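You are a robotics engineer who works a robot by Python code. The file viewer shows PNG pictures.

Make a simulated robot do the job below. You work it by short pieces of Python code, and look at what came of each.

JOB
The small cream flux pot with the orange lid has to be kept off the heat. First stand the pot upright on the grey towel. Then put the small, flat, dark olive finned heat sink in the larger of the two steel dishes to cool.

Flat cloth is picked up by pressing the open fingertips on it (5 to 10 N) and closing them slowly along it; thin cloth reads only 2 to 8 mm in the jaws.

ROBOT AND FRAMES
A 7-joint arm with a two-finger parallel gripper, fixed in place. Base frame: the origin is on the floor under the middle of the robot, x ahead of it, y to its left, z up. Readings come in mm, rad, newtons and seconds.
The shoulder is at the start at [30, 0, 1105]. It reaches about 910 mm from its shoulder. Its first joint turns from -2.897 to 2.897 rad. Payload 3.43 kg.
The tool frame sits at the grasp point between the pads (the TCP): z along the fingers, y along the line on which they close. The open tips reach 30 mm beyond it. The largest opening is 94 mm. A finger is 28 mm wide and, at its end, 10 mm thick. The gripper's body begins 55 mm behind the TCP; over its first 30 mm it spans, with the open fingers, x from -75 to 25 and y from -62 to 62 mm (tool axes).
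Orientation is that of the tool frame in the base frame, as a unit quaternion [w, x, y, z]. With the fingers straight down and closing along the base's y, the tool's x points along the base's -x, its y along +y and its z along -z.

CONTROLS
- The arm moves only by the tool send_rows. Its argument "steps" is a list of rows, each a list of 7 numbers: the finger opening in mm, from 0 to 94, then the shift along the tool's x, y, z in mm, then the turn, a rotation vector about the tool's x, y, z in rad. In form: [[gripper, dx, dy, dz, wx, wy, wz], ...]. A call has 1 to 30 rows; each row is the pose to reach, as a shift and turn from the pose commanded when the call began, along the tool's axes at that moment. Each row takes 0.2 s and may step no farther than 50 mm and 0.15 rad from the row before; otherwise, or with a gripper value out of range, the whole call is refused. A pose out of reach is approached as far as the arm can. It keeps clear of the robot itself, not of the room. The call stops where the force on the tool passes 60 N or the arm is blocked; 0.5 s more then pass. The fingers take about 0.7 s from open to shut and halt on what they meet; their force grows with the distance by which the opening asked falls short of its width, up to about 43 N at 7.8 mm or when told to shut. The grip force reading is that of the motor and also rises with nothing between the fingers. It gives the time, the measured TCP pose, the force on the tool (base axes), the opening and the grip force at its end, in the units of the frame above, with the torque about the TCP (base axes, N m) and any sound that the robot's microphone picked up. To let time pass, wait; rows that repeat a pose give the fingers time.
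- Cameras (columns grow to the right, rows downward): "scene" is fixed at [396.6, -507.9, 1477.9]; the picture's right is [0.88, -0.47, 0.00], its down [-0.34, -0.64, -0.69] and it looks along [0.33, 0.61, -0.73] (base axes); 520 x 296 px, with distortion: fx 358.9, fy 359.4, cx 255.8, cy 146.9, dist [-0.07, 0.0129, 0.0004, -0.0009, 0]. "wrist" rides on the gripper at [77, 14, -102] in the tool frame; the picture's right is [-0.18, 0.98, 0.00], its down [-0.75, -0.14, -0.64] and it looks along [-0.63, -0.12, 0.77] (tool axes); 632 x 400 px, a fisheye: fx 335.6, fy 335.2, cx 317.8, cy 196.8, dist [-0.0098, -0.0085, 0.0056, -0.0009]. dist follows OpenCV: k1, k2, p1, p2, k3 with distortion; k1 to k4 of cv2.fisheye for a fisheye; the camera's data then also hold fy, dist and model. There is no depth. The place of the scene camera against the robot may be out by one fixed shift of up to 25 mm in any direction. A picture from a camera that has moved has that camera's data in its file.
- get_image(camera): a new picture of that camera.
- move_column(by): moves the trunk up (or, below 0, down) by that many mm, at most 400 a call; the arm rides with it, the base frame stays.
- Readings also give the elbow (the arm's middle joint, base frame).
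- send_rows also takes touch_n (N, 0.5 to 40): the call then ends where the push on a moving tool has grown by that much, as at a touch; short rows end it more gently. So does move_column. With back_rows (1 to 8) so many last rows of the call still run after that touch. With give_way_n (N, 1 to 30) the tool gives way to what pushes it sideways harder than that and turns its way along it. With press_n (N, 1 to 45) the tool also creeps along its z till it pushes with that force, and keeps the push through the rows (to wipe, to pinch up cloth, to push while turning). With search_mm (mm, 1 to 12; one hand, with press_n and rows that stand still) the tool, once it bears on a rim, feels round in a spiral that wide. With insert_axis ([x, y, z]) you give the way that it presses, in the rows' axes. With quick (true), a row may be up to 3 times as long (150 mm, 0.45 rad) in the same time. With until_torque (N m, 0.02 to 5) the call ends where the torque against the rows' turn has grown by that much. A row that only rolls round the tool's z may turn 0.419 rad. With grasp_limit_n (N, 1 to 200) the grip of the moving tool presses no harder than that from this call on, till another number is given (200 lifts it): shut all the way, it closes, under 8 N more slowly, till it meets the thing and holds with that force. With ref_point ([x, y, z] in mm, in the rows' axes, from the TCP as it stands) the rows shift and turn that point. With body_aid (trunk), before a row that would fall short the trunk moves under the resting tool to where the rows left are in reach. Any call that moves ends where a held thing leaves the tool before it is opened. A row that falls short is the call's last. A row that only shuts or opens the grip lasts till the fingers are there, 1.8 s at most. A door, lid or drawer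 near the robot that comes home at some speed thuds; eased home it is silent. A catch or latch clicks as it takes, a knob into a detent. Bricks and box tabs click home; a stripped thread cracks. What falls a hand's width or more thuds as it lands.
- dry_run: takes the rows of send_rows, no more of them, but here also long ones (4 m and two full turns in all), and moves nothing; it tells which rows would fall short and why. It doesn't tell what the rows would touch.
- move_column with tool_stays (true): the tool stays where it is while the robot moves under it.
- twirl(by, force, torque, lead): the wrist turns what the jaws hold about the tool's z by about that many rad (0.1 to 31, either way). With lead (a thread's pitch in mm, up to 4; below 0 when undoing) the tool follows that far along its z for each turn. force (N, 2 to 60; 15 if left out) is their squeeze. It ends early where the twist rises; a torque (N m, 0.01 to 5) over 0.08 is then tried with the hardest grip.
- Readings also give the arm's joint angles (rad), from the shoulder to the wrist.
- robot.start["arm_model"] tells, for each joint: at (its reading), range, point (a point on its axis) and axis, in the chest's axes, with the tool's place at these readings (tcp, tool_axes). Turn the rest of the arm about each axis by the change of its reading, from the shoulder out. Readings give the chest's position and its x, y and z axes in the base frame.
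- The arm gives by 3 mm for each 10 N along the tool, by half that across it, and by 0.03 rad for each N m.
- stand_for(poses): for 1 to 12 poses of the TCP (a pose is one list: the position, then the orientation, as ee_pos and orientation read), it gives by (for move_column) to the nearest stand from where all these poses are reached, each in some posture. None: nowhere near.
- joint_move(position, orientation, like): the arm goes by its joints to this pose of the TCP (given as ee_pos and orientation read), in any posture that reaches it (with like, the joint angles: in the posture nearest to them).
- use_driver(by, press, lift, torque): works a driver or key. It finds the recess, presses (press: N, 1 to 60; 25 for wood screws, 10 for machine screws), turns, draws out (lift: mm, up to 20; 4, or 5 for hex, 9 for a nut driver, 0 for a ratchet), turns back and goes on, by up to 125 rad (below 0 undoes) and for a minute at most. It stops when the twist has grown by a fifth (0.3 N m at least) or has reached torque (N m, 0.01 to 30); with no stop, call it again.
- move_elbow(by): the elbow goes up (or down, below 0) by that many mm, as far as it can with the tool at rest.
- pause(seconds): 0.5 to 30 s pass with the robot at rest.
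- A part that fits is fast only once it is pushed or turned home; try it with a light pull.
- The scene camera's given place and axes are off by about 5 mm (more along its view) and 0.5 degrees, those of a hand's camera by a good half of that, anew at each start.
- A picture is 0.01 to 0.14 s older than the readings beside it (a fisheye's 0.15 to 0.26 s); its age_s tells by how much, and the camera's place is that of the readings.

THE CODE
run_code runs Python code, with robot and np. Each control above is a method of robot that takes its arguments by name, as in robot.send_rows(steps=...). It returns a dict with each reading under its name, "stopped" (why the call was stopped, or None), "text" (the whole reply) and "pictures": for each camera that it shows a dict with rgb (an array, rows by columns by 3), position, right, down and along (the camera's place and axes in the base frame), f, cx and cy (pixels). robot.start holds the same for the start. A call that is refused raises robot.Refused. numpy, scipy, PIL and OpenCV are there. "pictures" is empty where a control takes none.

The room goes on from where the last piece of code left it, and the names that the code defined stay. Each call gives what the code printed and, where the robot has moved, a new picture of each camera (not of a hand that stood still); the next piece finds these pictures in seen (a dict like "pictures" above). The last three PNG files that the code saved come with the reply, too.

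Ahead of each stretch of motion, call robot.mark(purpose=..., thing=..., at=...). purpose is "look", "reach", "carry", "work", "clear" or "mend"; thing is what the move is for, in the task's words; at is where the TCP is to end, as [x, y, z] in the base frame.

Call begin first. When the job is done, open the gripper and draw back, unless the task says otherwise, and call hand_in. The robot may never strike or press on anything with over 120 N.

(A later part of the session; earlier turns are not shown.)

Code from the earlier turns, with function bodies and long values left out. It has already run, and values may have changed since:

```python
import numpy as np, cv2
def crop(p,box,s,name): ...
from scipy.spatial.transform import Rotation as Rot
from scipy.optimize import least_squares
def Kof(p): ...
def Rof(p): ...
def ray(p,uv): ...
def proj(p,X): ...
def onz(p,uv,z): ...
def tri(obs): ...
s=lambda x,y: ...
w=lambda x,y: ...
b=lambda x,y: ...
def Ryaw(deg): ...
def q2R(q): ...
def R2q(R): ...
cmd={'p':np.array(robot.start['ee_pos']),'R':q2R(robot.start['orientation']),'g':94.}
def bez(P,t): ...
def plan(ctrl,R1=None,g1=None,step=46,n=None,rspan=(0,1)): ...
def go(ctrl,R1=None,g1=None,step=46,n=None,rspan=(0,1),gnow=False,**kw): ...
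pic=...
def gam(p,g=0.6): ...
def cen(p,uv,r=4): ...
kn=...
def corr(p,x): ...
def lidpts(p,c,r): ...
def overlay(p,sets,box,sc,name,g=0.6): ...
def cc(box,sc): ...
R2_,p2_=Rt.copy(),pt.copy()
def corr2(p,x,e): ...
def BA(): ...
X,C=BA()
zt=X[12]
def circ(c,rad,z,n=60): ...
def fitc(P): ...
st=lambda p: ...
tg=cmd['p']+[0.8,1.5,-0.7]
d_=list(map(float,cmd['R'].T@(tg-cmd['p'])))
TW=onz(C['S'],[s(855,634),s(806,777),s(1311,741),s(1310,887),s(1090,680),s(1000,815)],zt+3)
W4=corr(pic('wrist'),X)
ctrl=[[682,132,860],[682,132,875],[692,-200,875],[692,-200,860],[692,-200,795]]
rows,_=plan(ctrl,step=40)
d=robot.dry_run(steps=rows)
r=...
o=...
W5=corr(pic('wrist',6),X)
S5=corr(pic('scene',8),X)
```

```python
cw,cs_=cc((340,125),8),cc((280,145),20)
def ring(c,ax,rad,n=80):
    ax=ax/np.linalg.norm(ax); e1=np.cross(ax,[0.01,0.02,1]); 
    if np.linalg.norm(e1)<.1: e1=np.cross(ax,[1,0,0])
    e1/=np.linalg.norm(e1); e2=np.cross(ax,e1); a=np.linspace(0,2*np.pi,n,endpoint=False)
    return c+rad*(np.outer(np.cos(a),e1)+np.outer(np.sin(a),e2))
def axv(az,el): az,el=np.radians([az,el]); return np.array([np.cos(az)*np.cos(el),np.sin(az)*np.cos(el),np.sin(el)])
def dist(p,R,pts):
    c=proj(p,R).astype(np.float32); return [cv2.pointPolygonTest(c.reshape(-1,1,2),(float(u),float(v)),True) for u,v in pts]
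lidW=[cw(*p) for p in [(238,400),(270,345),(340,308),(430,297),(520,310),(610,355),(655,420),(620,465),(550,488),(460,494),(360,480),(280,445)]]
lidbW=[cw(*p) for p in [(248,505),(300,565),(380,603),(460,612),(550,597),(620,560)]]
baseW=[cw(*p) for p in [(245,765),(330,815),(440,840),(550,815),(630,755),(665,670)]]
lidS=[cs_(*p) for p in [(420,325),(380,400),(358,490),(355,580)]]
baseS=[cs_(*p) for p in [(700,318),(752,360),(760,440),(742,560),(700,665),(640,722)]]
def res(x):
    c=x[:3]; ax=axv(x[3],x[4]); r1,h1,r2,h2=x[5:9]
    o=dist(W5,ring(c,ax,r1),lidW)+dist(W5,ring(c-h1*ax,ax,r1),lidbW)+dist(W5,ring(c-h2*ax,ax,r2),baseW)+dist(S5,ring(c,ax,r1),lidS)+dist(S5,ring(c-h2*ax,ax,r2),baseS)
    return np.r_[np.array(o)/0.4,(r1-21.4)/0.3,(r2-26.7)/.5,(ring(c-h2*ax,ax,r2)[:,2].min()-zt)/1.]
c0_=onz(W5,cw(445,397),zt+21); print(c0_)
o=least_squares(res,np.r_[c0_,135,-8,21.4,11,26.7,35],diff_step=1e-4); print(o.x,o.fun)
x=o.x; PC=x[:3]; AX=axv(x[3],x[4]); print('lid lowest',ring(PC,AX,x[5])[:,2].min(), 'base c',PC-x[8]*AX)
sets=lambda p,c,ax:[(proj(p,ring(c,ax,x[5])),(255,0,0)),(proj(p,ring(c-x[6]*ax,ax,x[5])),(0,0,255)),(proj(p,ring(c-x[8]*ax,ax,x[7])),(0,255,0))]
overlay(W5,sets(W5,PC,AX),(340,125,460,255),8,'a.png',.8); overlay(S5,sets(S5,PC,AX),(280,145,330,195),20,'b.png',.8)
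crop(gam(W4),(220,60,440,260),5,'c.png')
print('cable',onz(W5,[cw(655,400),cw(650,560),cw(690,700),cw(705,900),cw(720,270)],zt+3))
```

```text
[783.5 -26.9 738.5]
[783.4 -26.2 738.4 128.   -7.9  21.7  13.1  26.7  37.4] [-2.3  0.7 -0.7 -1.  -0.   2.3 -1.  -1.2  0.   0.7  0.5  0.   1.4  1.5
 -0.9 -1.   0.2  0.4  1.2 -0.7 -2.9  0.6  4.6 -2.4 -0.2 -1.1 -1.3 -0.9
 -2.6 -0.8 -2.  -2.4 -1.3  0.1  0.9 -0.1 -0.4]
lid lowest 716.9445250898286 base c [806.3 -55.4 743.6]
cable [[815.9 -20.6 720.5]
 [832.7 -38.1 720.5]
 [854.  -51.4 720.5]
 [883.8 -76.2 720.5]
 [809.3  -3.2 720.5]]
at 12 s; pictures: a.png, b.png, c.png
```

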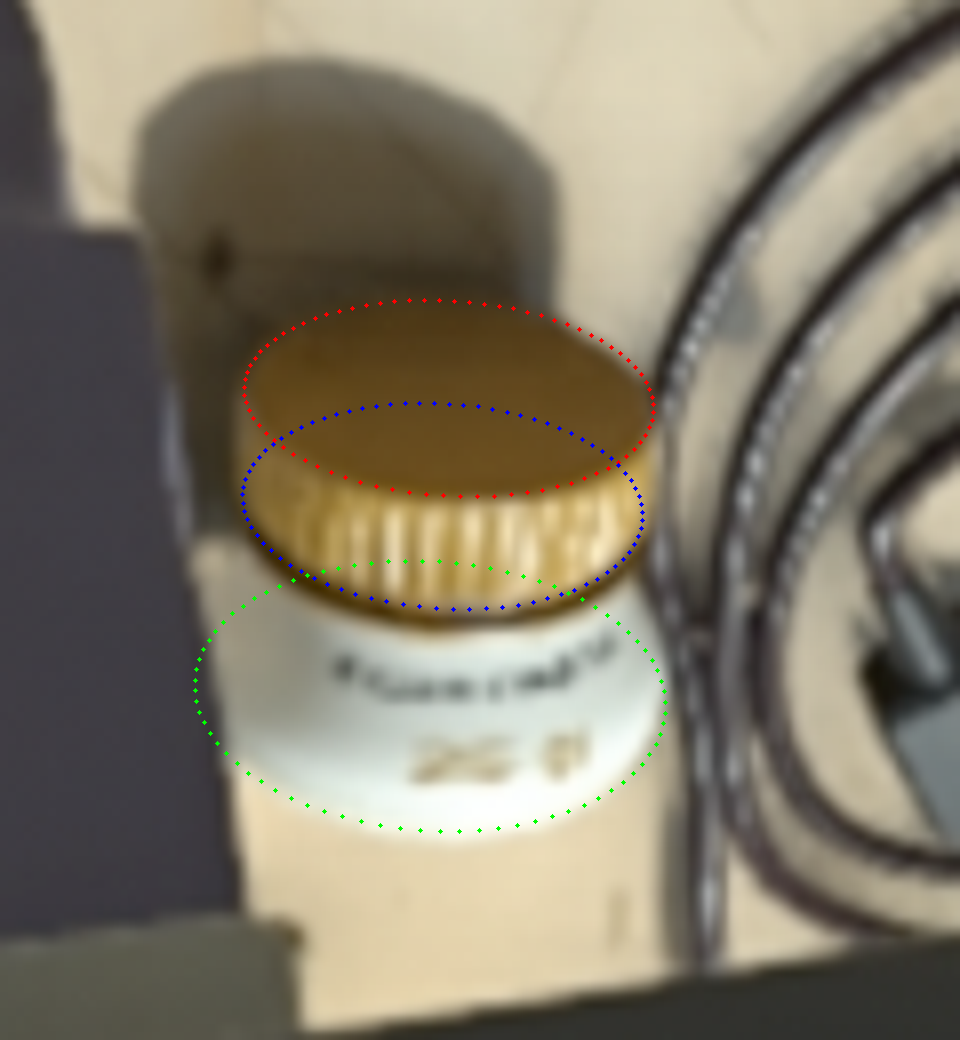

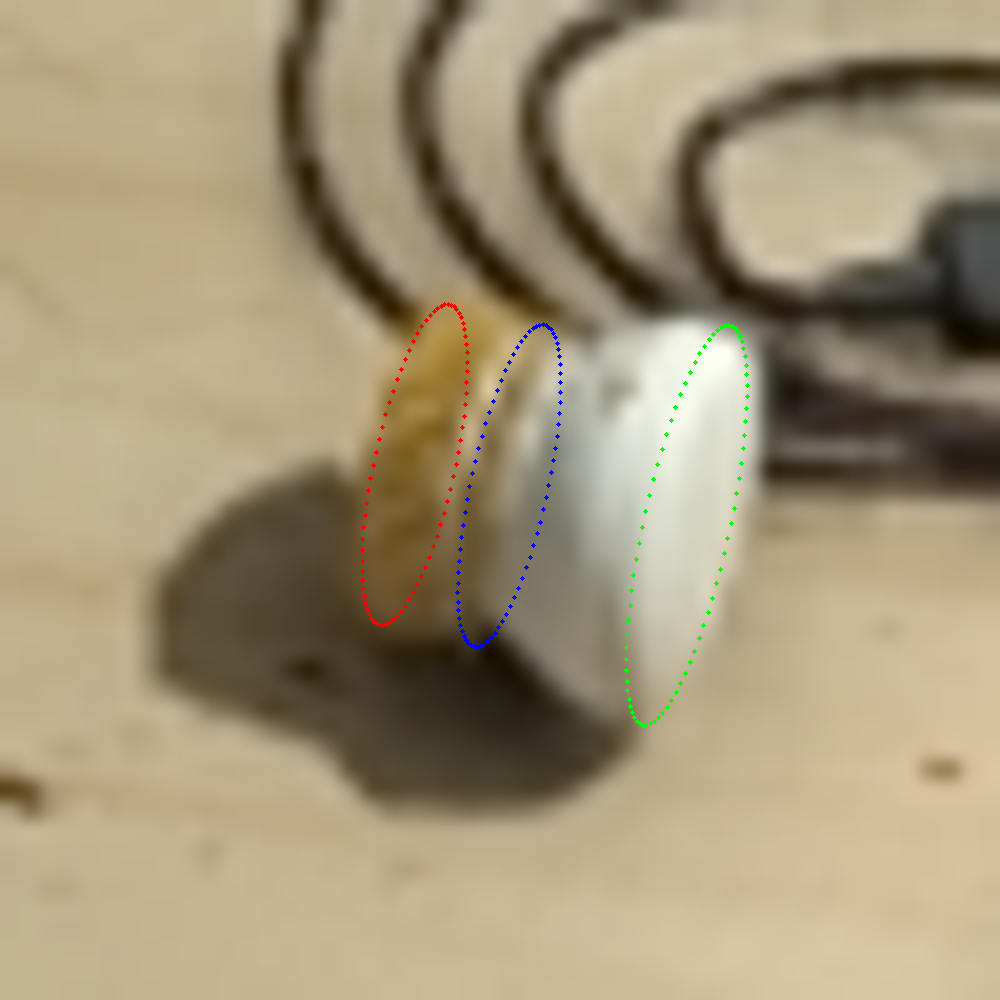

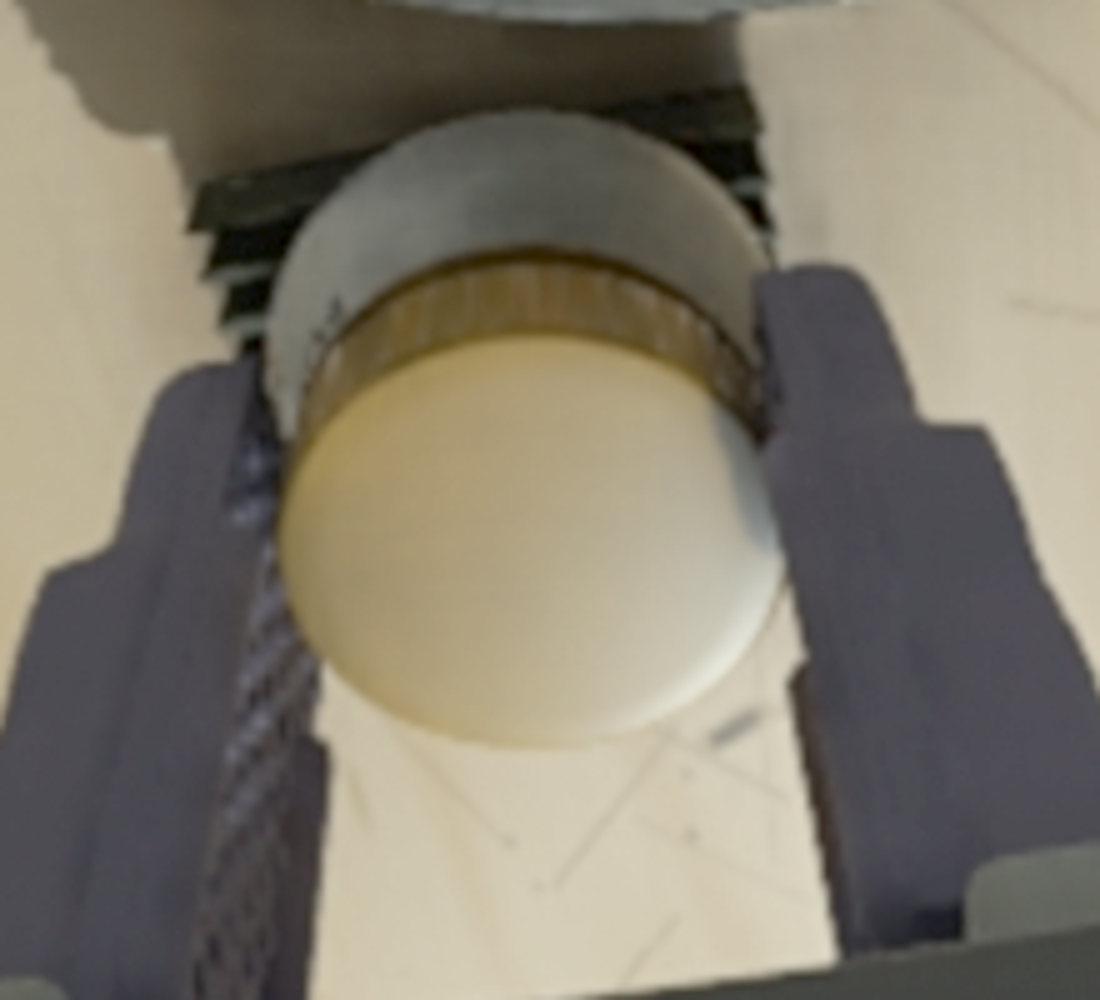

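```python
def Rtilt(yaw,t): # t>0: fingers lean toward tool -x
    return Ryaw(yaw)@Rot.from_euler('y',-t,degrees=True).as_matrix()
Rg=Rtilt(-52,47); print(Rg.round(2).tolist())
m=np.array([3,0,22.]); M=PC-6.5*AX
pg=M-Rg@m; pre=pg-45*Rg[:,2]; print(M,pg,pre)
key=np.array([[14,35,30],[14,-35,30],[-14,35,30],[-14,-35,30],[-75,62,-55],[-75,-62,-55],[25,62,-55],[25,-62,-55],[95,14,-95],[110,14,-115],[-115,0,-110]],float)
print('grasp clear',(key@Rg.T+pg)[:,2]-zt)
def row(p,R,g): return [float(g)]+list(map(float,cmd['R'].T@(np.array(p)-cmd['p'])))+list(map(float,Rot.from_matrix(cmd['R'].T@R).as_rotvec()))
for yaw in (-110,-120,-130,-140):
    Rp=Rtilt(yaw,47-97.9); pp=np.array([695,-205,zt+3+33])-Rp@m
    print(yaw,Rp@Rg.T@AX,np.linalg.norm(Rot.from_matrix(Rg.T@Rp).as_rotvec()),robot.dry_run(steps=[row(pre,Rg,62),row(pg,Rg,62),row(pg+[0,0,30],Rg,62),row(pp+[0,0,30],Rp,62),row(pp,Rp,62),row(pp-50*Rp[:,2]+[0,0,20],Rp,62)])['text'])
print('place clear',(key@Rp.T+pp)[:,2]-zt)
print('bracket',R2_.T@(tri([(C['S'],s(833,92)),(dict(C['S'],position=C['S']['position']+[0,0,99.3]),(275.5,69.5))])[0]-(p2_+[0,0,99.3])))
cab=onz(W5,[cw(655,400),cw(650,560),cw(690,700),cw(705,900),cw(720,270),cw(830,120)],zt+2)
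overlay(C['S'],[(proj(C['S'],cab),(255,0,0))],(280,125,370,185),11,'a.png',.8)
print(cmd)
```

```text
[[-0.42, 0.79, 0.45], [0.54, 0.62, -0.58], [-0.73, 0.0, -0.68]]
[787.4 -31.2 739.3] [778.8 -20.2 756.5] [758.5   5.8 787.2]
grasp clear [  8.3   8.3  28.7  28.7 131.3 131.3  58.2  58.2  34.3  36.9 198.1]
-110 [-0. -0.  1.] 1.9179045244208857 would fall short: row 4, 5, 6 (row 4: the arm is stretched; short by 29.0 mm and 0.262 rad; no clear posture reaches the last pose from here; it does with the tool turned by [-0.105, -0.314, -0.401] rad about the base axes; with body_aid the robot looks for a place from which the rows are in reach)
-120 [-0. -0.  1.] 1.9901418747973618 every row is in reach
-130 [-0. -0.  1.] 2.070373683704308 every row is in reach
-140 [-0. -0.  1.] 2.157562376494553 every row is in reach
place clear [ 39.5  39.5  17.8  17.8  24.   24.  101.6 101.6 181.2 205.4  27.7]
bracket [ -94.1   14.2 -122.9]
{'p': array([685.9,   6. , 863.7]), 'R': array([[-0.7,  0.7,  0. ],
       [ 0.7,  0.7,  0. ],
       [ 0. ,  0. , -1. ]]), 'g': 0.0}
at 12 s; pictures: scene, wrist, a.png
```

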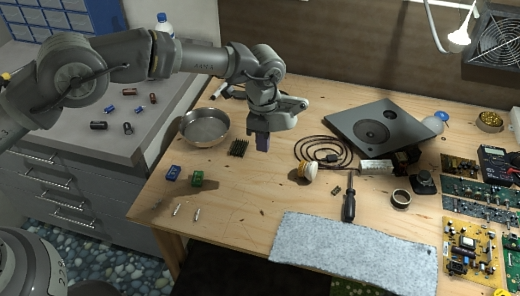

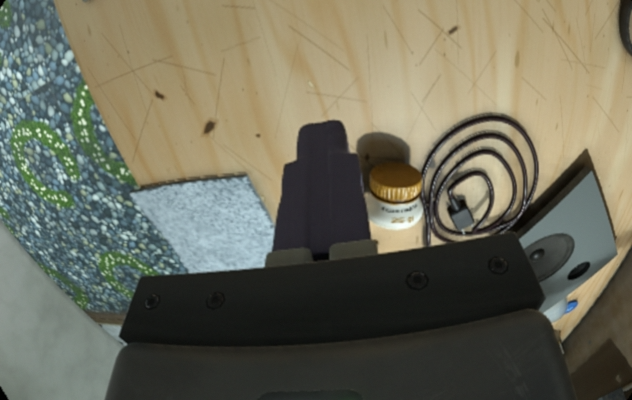

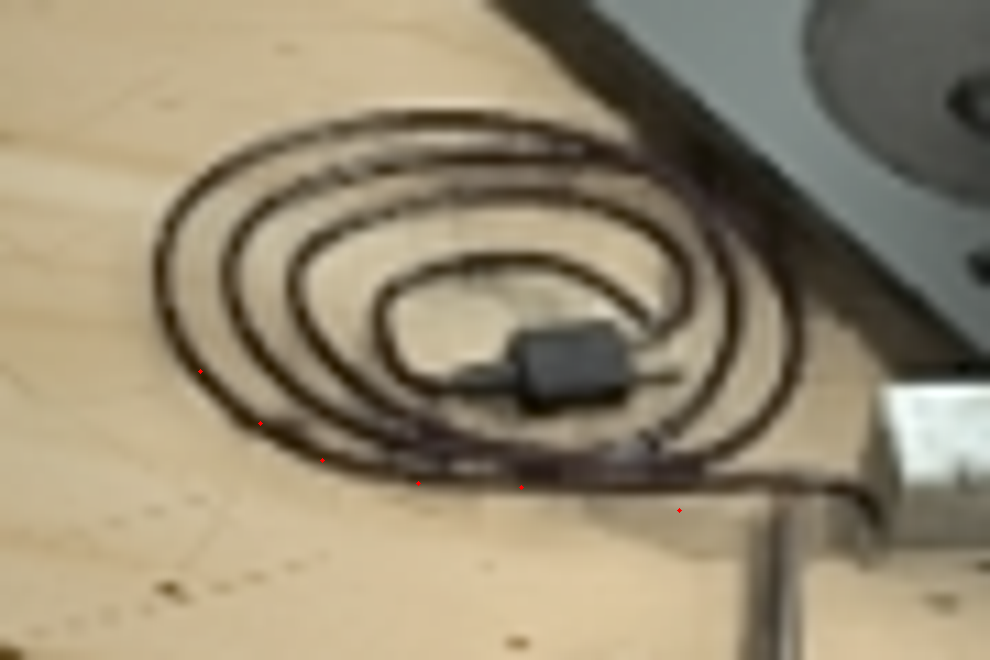

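```python
robot.mark(purpose='mend',thing='flux pot',at=list(map(float,pg)))
cmd['g']=11.
r=go([pre-35*Rg[:,2],pre],Rg,66,step=30,gnow=True,grasp_limit_n=200)
W6=corr(pic('wrist',6),X); S6=corr(pic('scene',6),X)
u=proj(W6,PC).astype(int)
overlay(W6,sets(W6,PC,AX),(u[0]-90,u[1]-70,u[0]+90,u[1]+100),6,'a.png',.8); overlay(S6,sets(S6,PC,AX)[:1],(220,100,340,200),9,'b.png',.8)
```

```text
9 rows
t: 14.3
ee_pos: [758.3, 6.0, 785.9]
orientation: [0.357, 0.401, 0.825, -0.175]
contact_force: [-0.1, 0.6, 0.0]
wrist_torque: [-0.03, 0.02, 0.0]
grip_width: 65.4
gripper_force: 0.0
joint angles: [-0.51, 1.34, -0.747, 0.984, -0.099, 0.635, 1.379]
elbow: [358.2, 151.5, 1061.4]
joints allow a turn about the tool's z of: [2.094, -4.887]
trunk travel left (down, up): [-16.0, 574.0]
chest position: [-0.9, 0.1, 1006.1]
chest axes: [[1.0, 0.0, -0.0004], [0.0, 1.0, -0.0001], [0.0004, 0.0001, 1.0]]
at 14 s; pictures: scene, wrist, a.png, b.png
```

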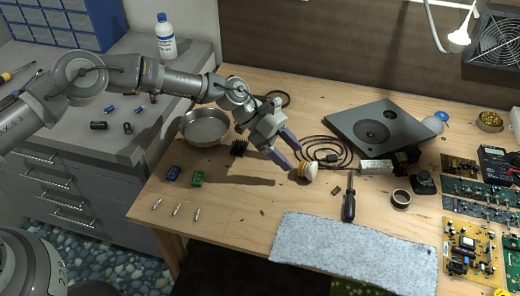

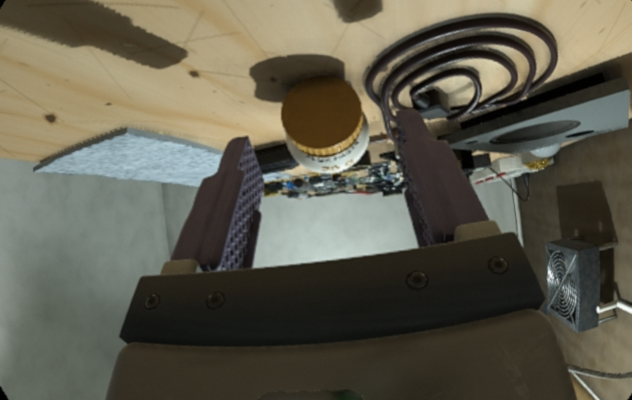

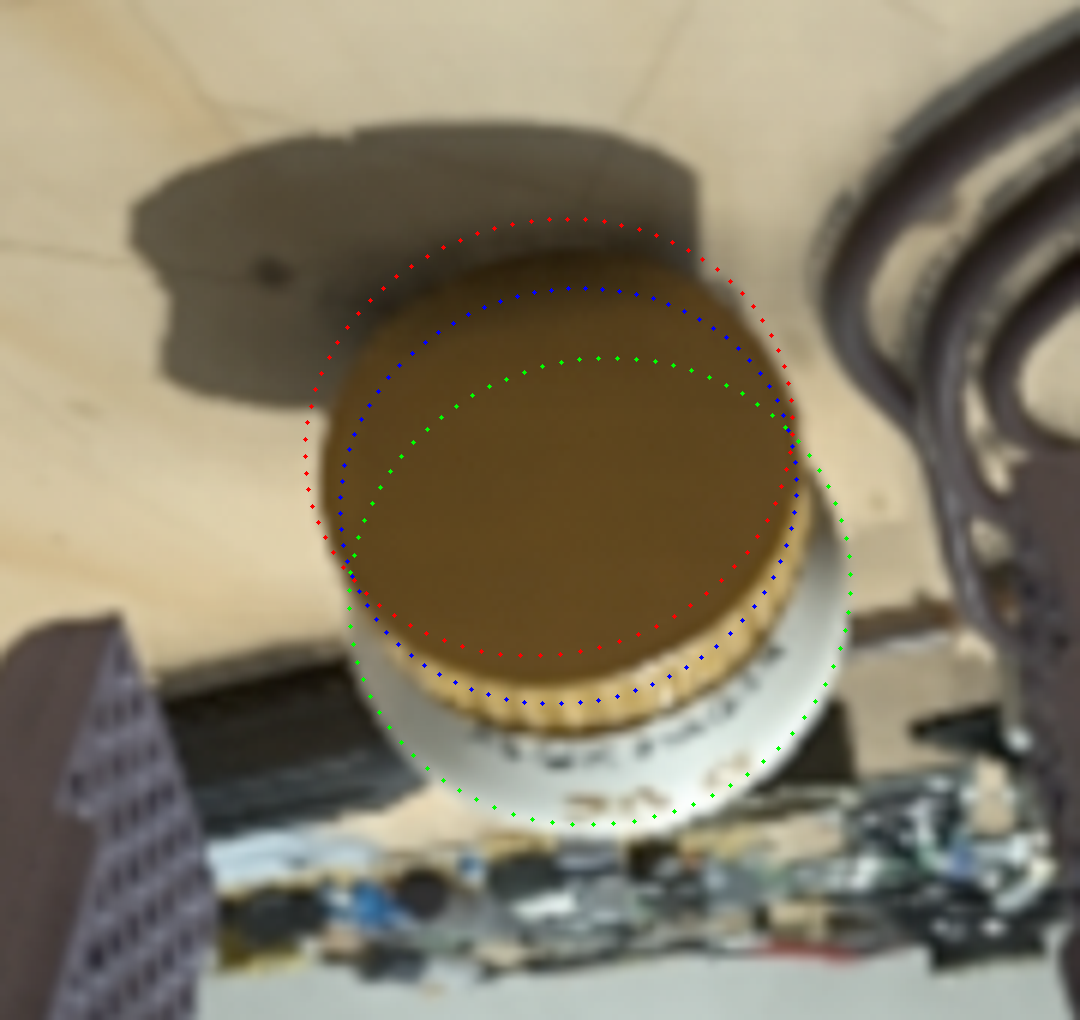

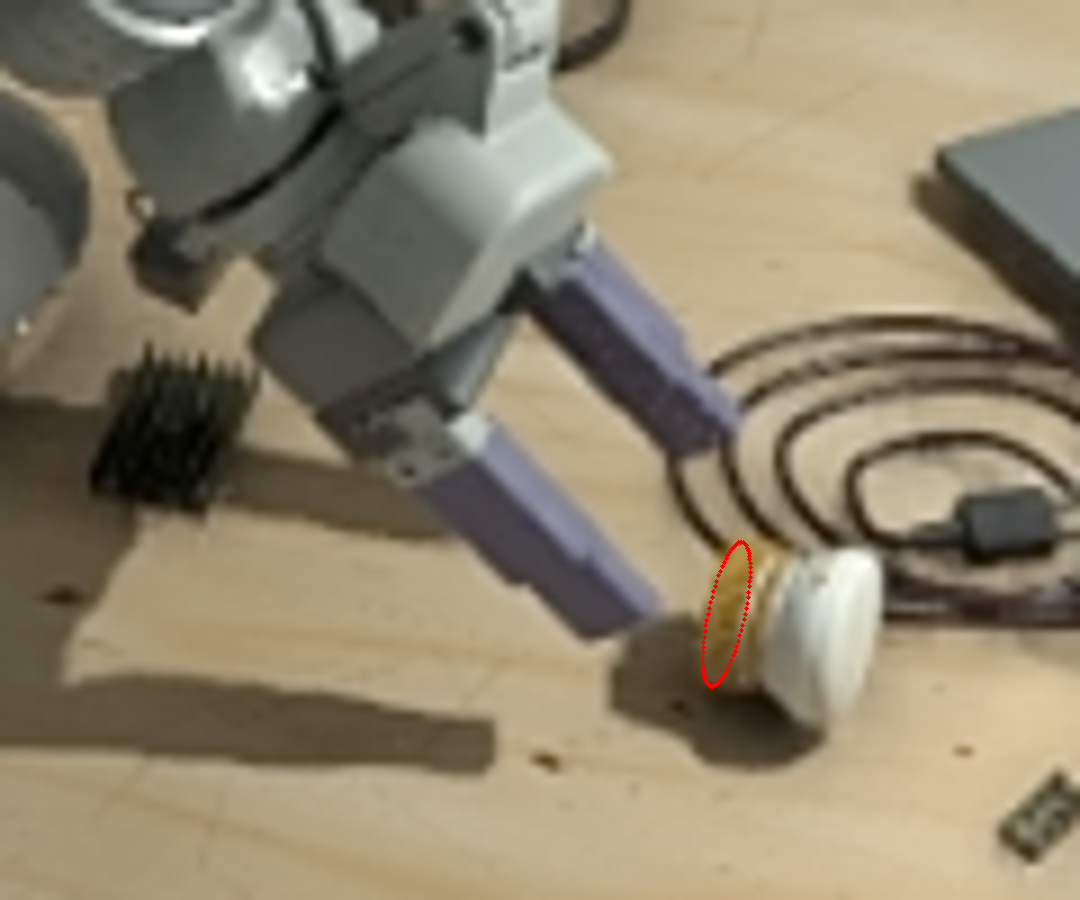

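```python
c6=cc((u[0]-90,u[1]-70),6)
lid6=[c6(*p) for p in [(323,480),(345,375),(410,305),(500,260),(590,248),(690,272),(765,335),(800,440),(775,550),(710,630),(620,675),(540,685),(440,662),(360,590)]]
lidb6=[c6(*p) for p in [(420,690),(490,725),(560,733),(650,715),(740,660),(795,575)]]
base6=[c6(*p) for p in [(352,660),(410,760),(500,820),(600,837),(700,815),(800,735),(848,630),(845,530)]]
def res(x):
    c=x[:3]; ax=axv(x[3],x[4]); r1,h1,r2,h2=x[5:9]; c5=c+x[9:12]; cs=c+x[12:15]
    o=dist(W5,ring(c5,ax,r1),lidW)+dist(W5,ring(c5-h1*ax,ax,r1),lidbW)+dist(W5,ring(c5-h2*ax,ax,r2),baseW)+dist(S5,ring(cs,ax,r1),lidS)+dist(S5,ring(cs-h2*ax,ax,r2),baseS)
    o+=dist(W6,ring(c,ax,r1),lid6)+dist(W6,ring(c-h1*ax,ax,r1),lidb6)+dist(W6,ring(c-h2*ax,ax,r2),base6)
    return np.r_[np.array(o)/0.5,(r1-21.6)/0.4,(r2-26.7)/.7,x[9:15]/1.5]
def jac(f,x,h=0.05): 
    f0=f(x); return np.array([(f(x+h*e)-f(x-h*e))/(2*h) for e in np.eye(len(x))]).T
o=least_squares(res,np.r_[x[:9],np.zeros(6)],jac=lambda x:jac(res,x)); print(o.x,o.fun)
x=o.x; PC=x[:3]; AX=axv(x[3],x[4]); print('lowest',ring(PC,AX,x[5])[:,2].min(),ring(PC-x[8]*AX,AX,x[7])[:,2].min())
print('knotD',tri([(W6,c6(270,272)),(W5,cw(218,260))]),tri([(W6,c6(270,272)),(C['S'],kn['D']['S'])]))
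print('knotC',tri([(W6,cen(W6,(194,74),7)),(C['S'],kn['C']['S'])]))
print('towel corner',tri([(W6,(128,128)),(W5,(246,176)),(C['S'],s(855,634))]))
R6,p6=q2R(r['orientation']),np.array(r['ee_pos'])
print('M in tool',R6.T@(PC-x[6]/2*AX-p6),R6.T@AX*100)
F=np.array([[xx,y,30] for xx in (13.5,-13.5) for y in (32.7,-41)],float)
overlay(S6,[(proj(S6,F@R6.T+p6),(0,255,0))]+sets(S6,PC,AX),(270,130,330,190),16,'b.png',.8)
crop(gam(W6,.8),(20,100,260,200),5,'a.png')
```

```text
[784.9 -27.1 740.8 127.2  -6.8  21.6  13.3  26.5  37.   -1.9   1.3  -1.5
  -1.1   0.5   0.3] [-2.2  1.1  0.3 -0.1  0.3  1.7 -0.6 -0.1  1.   1.3  0.6 -0.3  1.3  1.4
 -0.2  0.   1.   0.7  0.4 -1.3 -3.  -0.3  2.3 -3.  -0.4 -1.2 -1.3 -1.1
 -2.2 -0.2 -1.4 -2.1 -1.6 -0.6  1.6 -0.3  1.   1.1  0.3 -0.9 -1.   0.4
  1.   0.1  0.1  0.1  0.1  1.8 -3.1 -2.5 -1.2 -0.  -0.4 -0.8 -2.1  0.5
  1.2  1.5  1.4  1.8  0.5 -1.7 -0.  -0.3 -1.3  0.9 -1.  -0.7  0.4  0.2]
lowest 719.409387847423 718.939646607691
knotD (array([762.4, -35.3, 720.9]), [0.5350297344286048, 0.5350297344283866]) (array([762.6, -36.6, 719.9]), [1.115223715939246, 1.1152237159392255])
knotC (array([718.7, -34.8, 719.6]), [1.5757680688688664, 1.5757680688691773])
towel corner (array([ 684.7, -112.1,  721.5]), [2.0778697252049594, 0.49413693548858817, 1.648858858354161])
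M in tool [-1.2  0.5 66. ] [ 76.6   1.6 -64.3]
at 14 s; pictures: b.png, a.png
```

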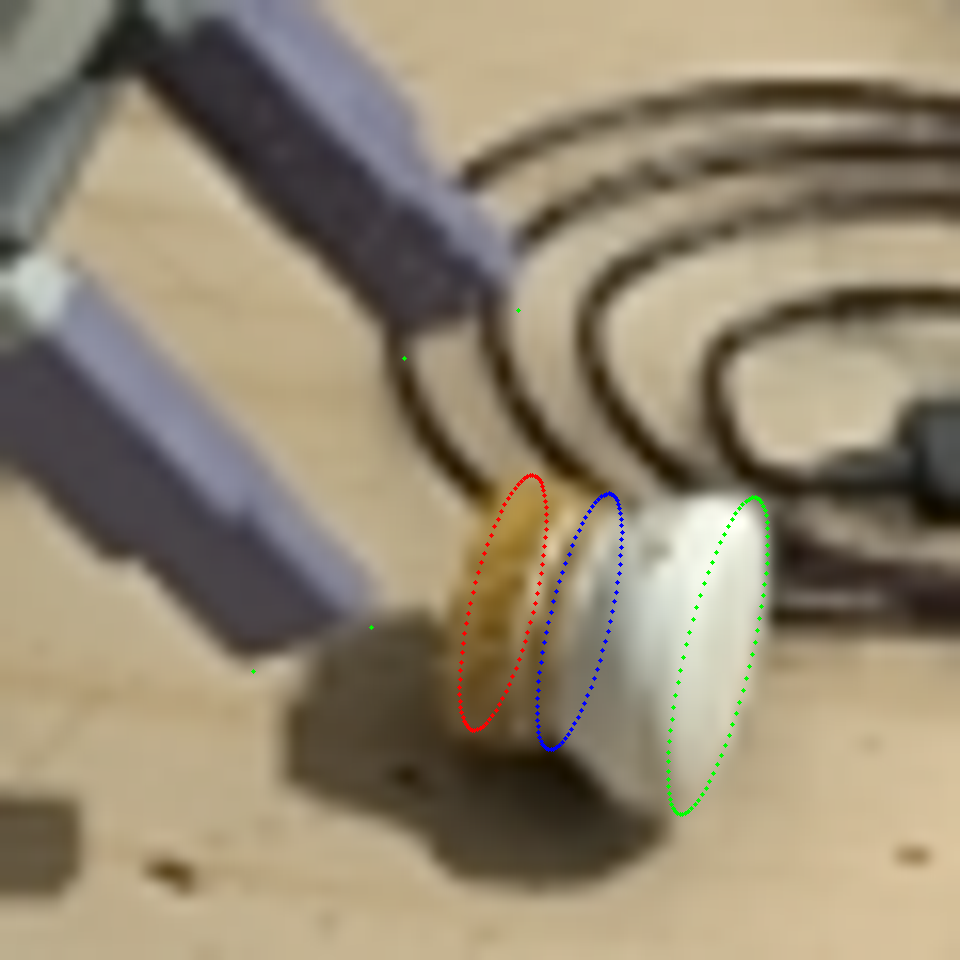

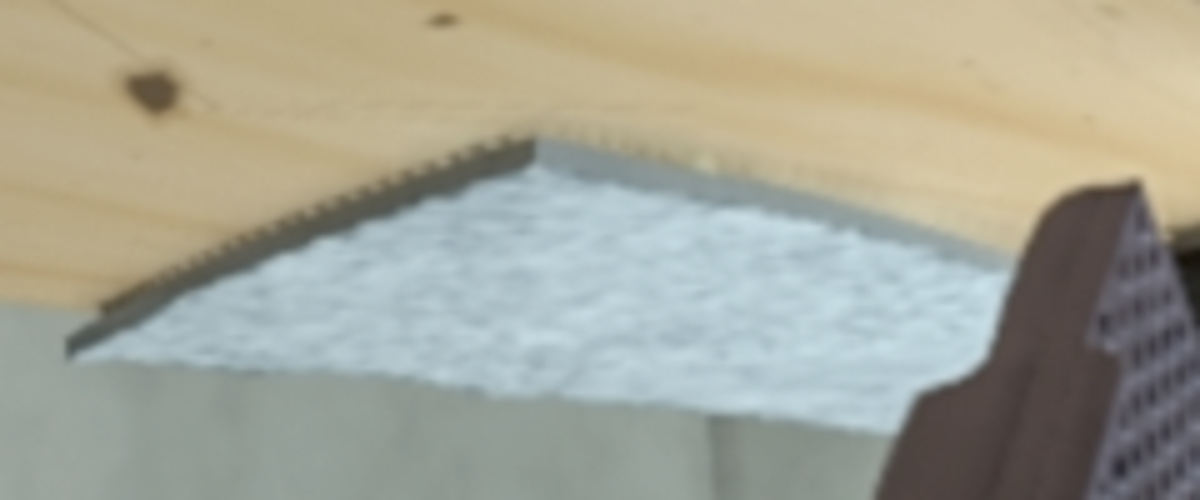

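```python
tg=cmd['p']+cmd['R']@[-3.2,0.5,44.5]
robot.mark(purpose='mend',thing='flux pot',at=list(map(float,tg)))
r=go([tg],g1=60,step=14)
W7=corr(pic('wrist',6),X); S7=corr(pic('scene',6),X)
overlay(W7,sets(W7,PC,AX),(225,80,435,250),5,'a.png',.7); overlay(S7,sets(S7,PC,AX)[:1],(270,130,330,190),16,'b.png',.8)
R7,p7=q2R(r['orientation']),np.array(r['ee_pos'])
print('M in tool',R7.T@(PC-x[6]/2*AX-p7),R7.T@AX*100)
```

```text
6 rows
t: 16.0
ee_pos: [779.4, -22.2, 757.8]
orientation: [0.357, 0.401, 0.825, -0.176]
contact_force: [0.4, -0.3, -0.7]
wrist_torque: [0.02, 0.0, 0.0]
grip_width: 61.2
gripper_force: 0.1
joint angles: [-0.403, 1.442, -0.731, 0.806, -0.093, 0.67, 1.363]
elbow: [374.5, 118.7, 1025.4]
joints allow a turn about the tool's z of: [1.92, -4.712]
trunk travel left (down, up): [-16.0, 574.0]
chest position: [-1.0, 0.1, 1006.1]
chest axes: [[1.0, 0.0, -0.0003], [0.0, 1.0, -0.0001], [0.0003, 0.0001, 1.0]]
M in tool [ 2.4  1.3 21.1] [ 76.5   1.5 -64.4]
at 16 s; pictures: scene, wrist, a.png, b.png
```

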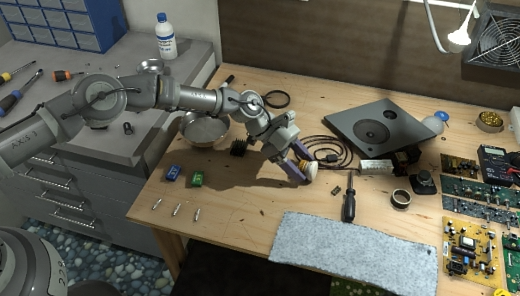

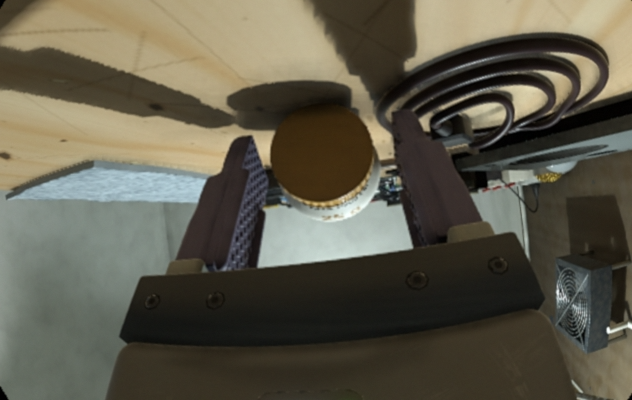

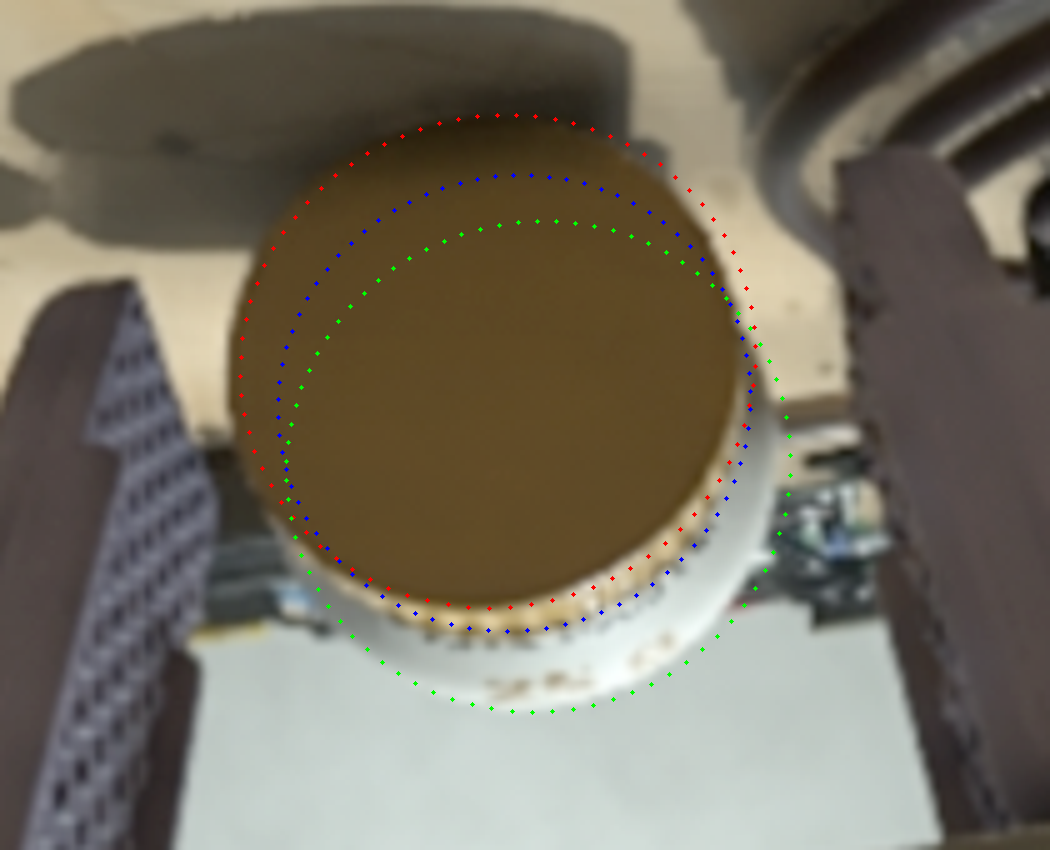

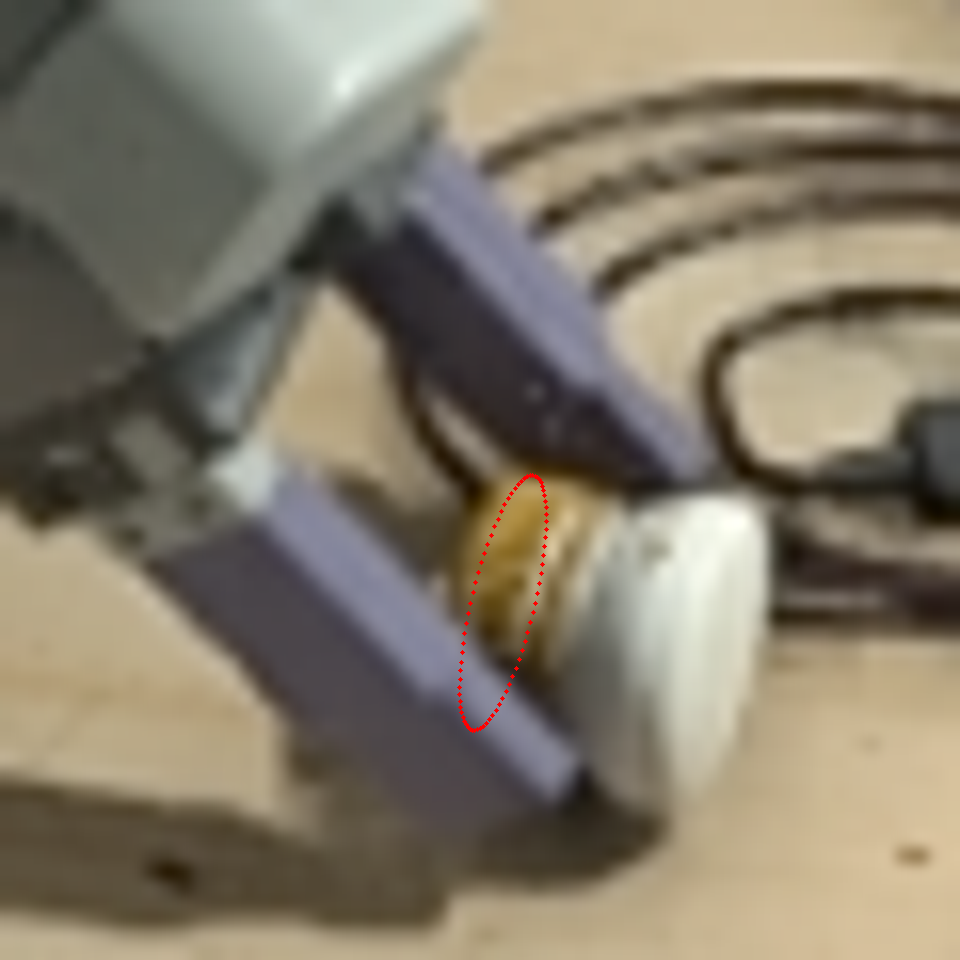

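```python
r=robot.send_rows(steps=[[0.,0,0,0,0,0,0]],grasp_limit_n=200); print(r['text']); cmd['g']=0.
W8=corr(pic('wrist',6),X); S8=corr(pic('scene',6),X)
overlay(W8,sets(W7,PC,AX),(225,80,435,250),5,'a.png',.7); overlay(S8,sets(S8,PC,AX)[:1],(270,130,330,190),16,'b.png',.8)
```

```text
t: 17.2
ee_pos: [780.2, -21.3, 759.1]
orientation: [0.357, 0.401, 0.825, -0.176]
contact_force: [0.9, 0.4, 0.1]
mean force: [-0.14, -0.15, -0.06]
wrist_torque: [0.0, -0.01, 0.02]
grip_width: 42.1
gripper_force: 43.2
joint angles: [-0.403, 1.445, -0.731, 0.799, -0.093, 0.674, 1.363]
elbow: [374.5, 118.7, 1025.4]
joints allow a turn about the tool's z of: [1.92, -4.712]
trunk travel left (down, up): [-16.0, 574.0]
chest position: [-0.9, 0.1, 1006.1]
chest axes: [[1.0, 0.0, -0.0004], [0.0, 1.0, -0.0001], [0.0004, 0.0001, 1.0]]
at 17 s; pictures: scene, wrist, a.png, b.png
```

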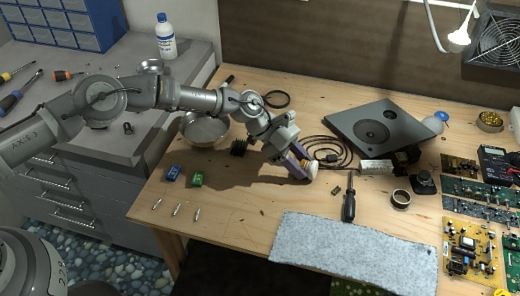

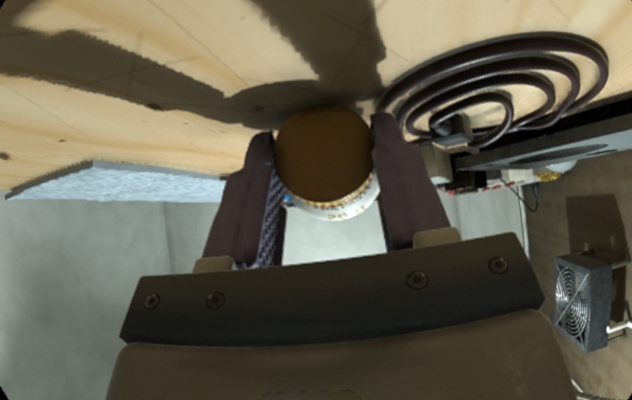

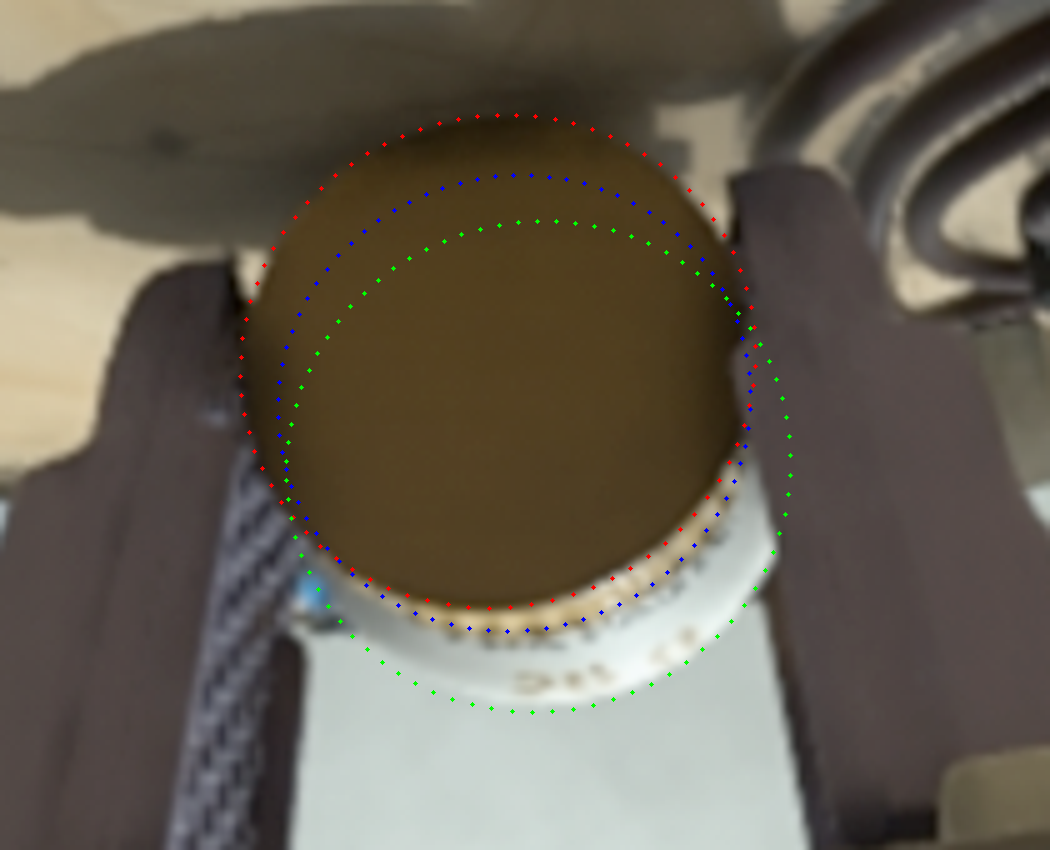

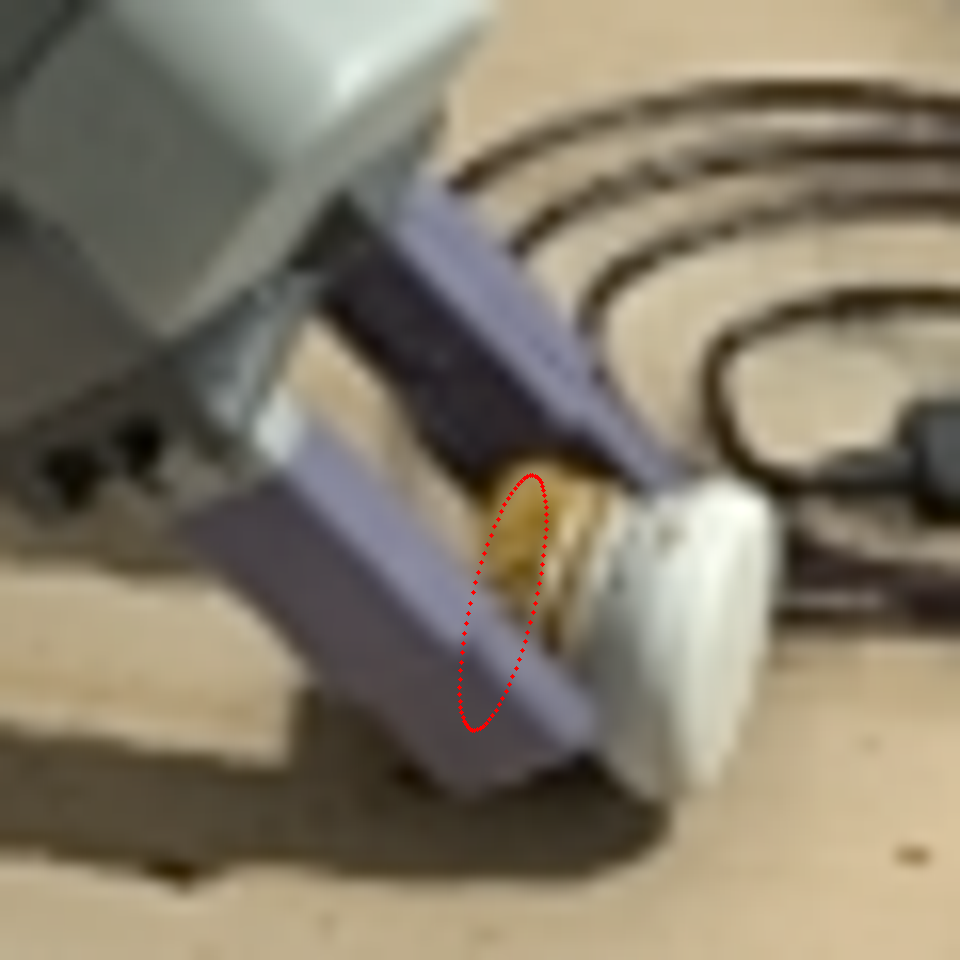

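```python
tg=cmd['p']+[-8,-3,25]
robot.mark(purpose='mend',thing='flux pot',at=list(map(float,tg)))
r=go([cmd['p']+[0,0,15],tg],step=10)
W9=corr(pic('wrist',6),X); S9=corr(pic('scene',6),X)
overlay(W9,sets(W7,PC,AX),(225,80,435,250),5,'a.png',.7); crop(gam(S9,.8),(265,120,335,190),14,'b.png')
```

```text
4 rows
t: 18.5
ee_pos: [771.8, -23.8, 782.0]
orientation: [0.357, 0.401, 0.825, -0.176]
contact_force: [0.2, -0.2, -0.7]
wrist_torque: [0.05, 0.01, 0.04]
grip_width: 42.1
gripper_force: 43.0
joint angles: [-0.433, 1.368, -0.735, 0.913, -0.098, 0.637, 1.342]
elbow: [370.8, 129.0, 1052.0]
joints allow a turn about the tool's z of: [2.094, -4.712]
trunk travel left (down, up): [-16.0, 574.0]
chest position: [-0.9, 0.1, 1006.1]
chest axes: [[1.0, 0.0, -0.0004], [0.0, 1.0, -0.0001], [0.0004, 0.0001, 1.0]]
at 19 s; pictures: scene, wrist, a.png, b.png
```

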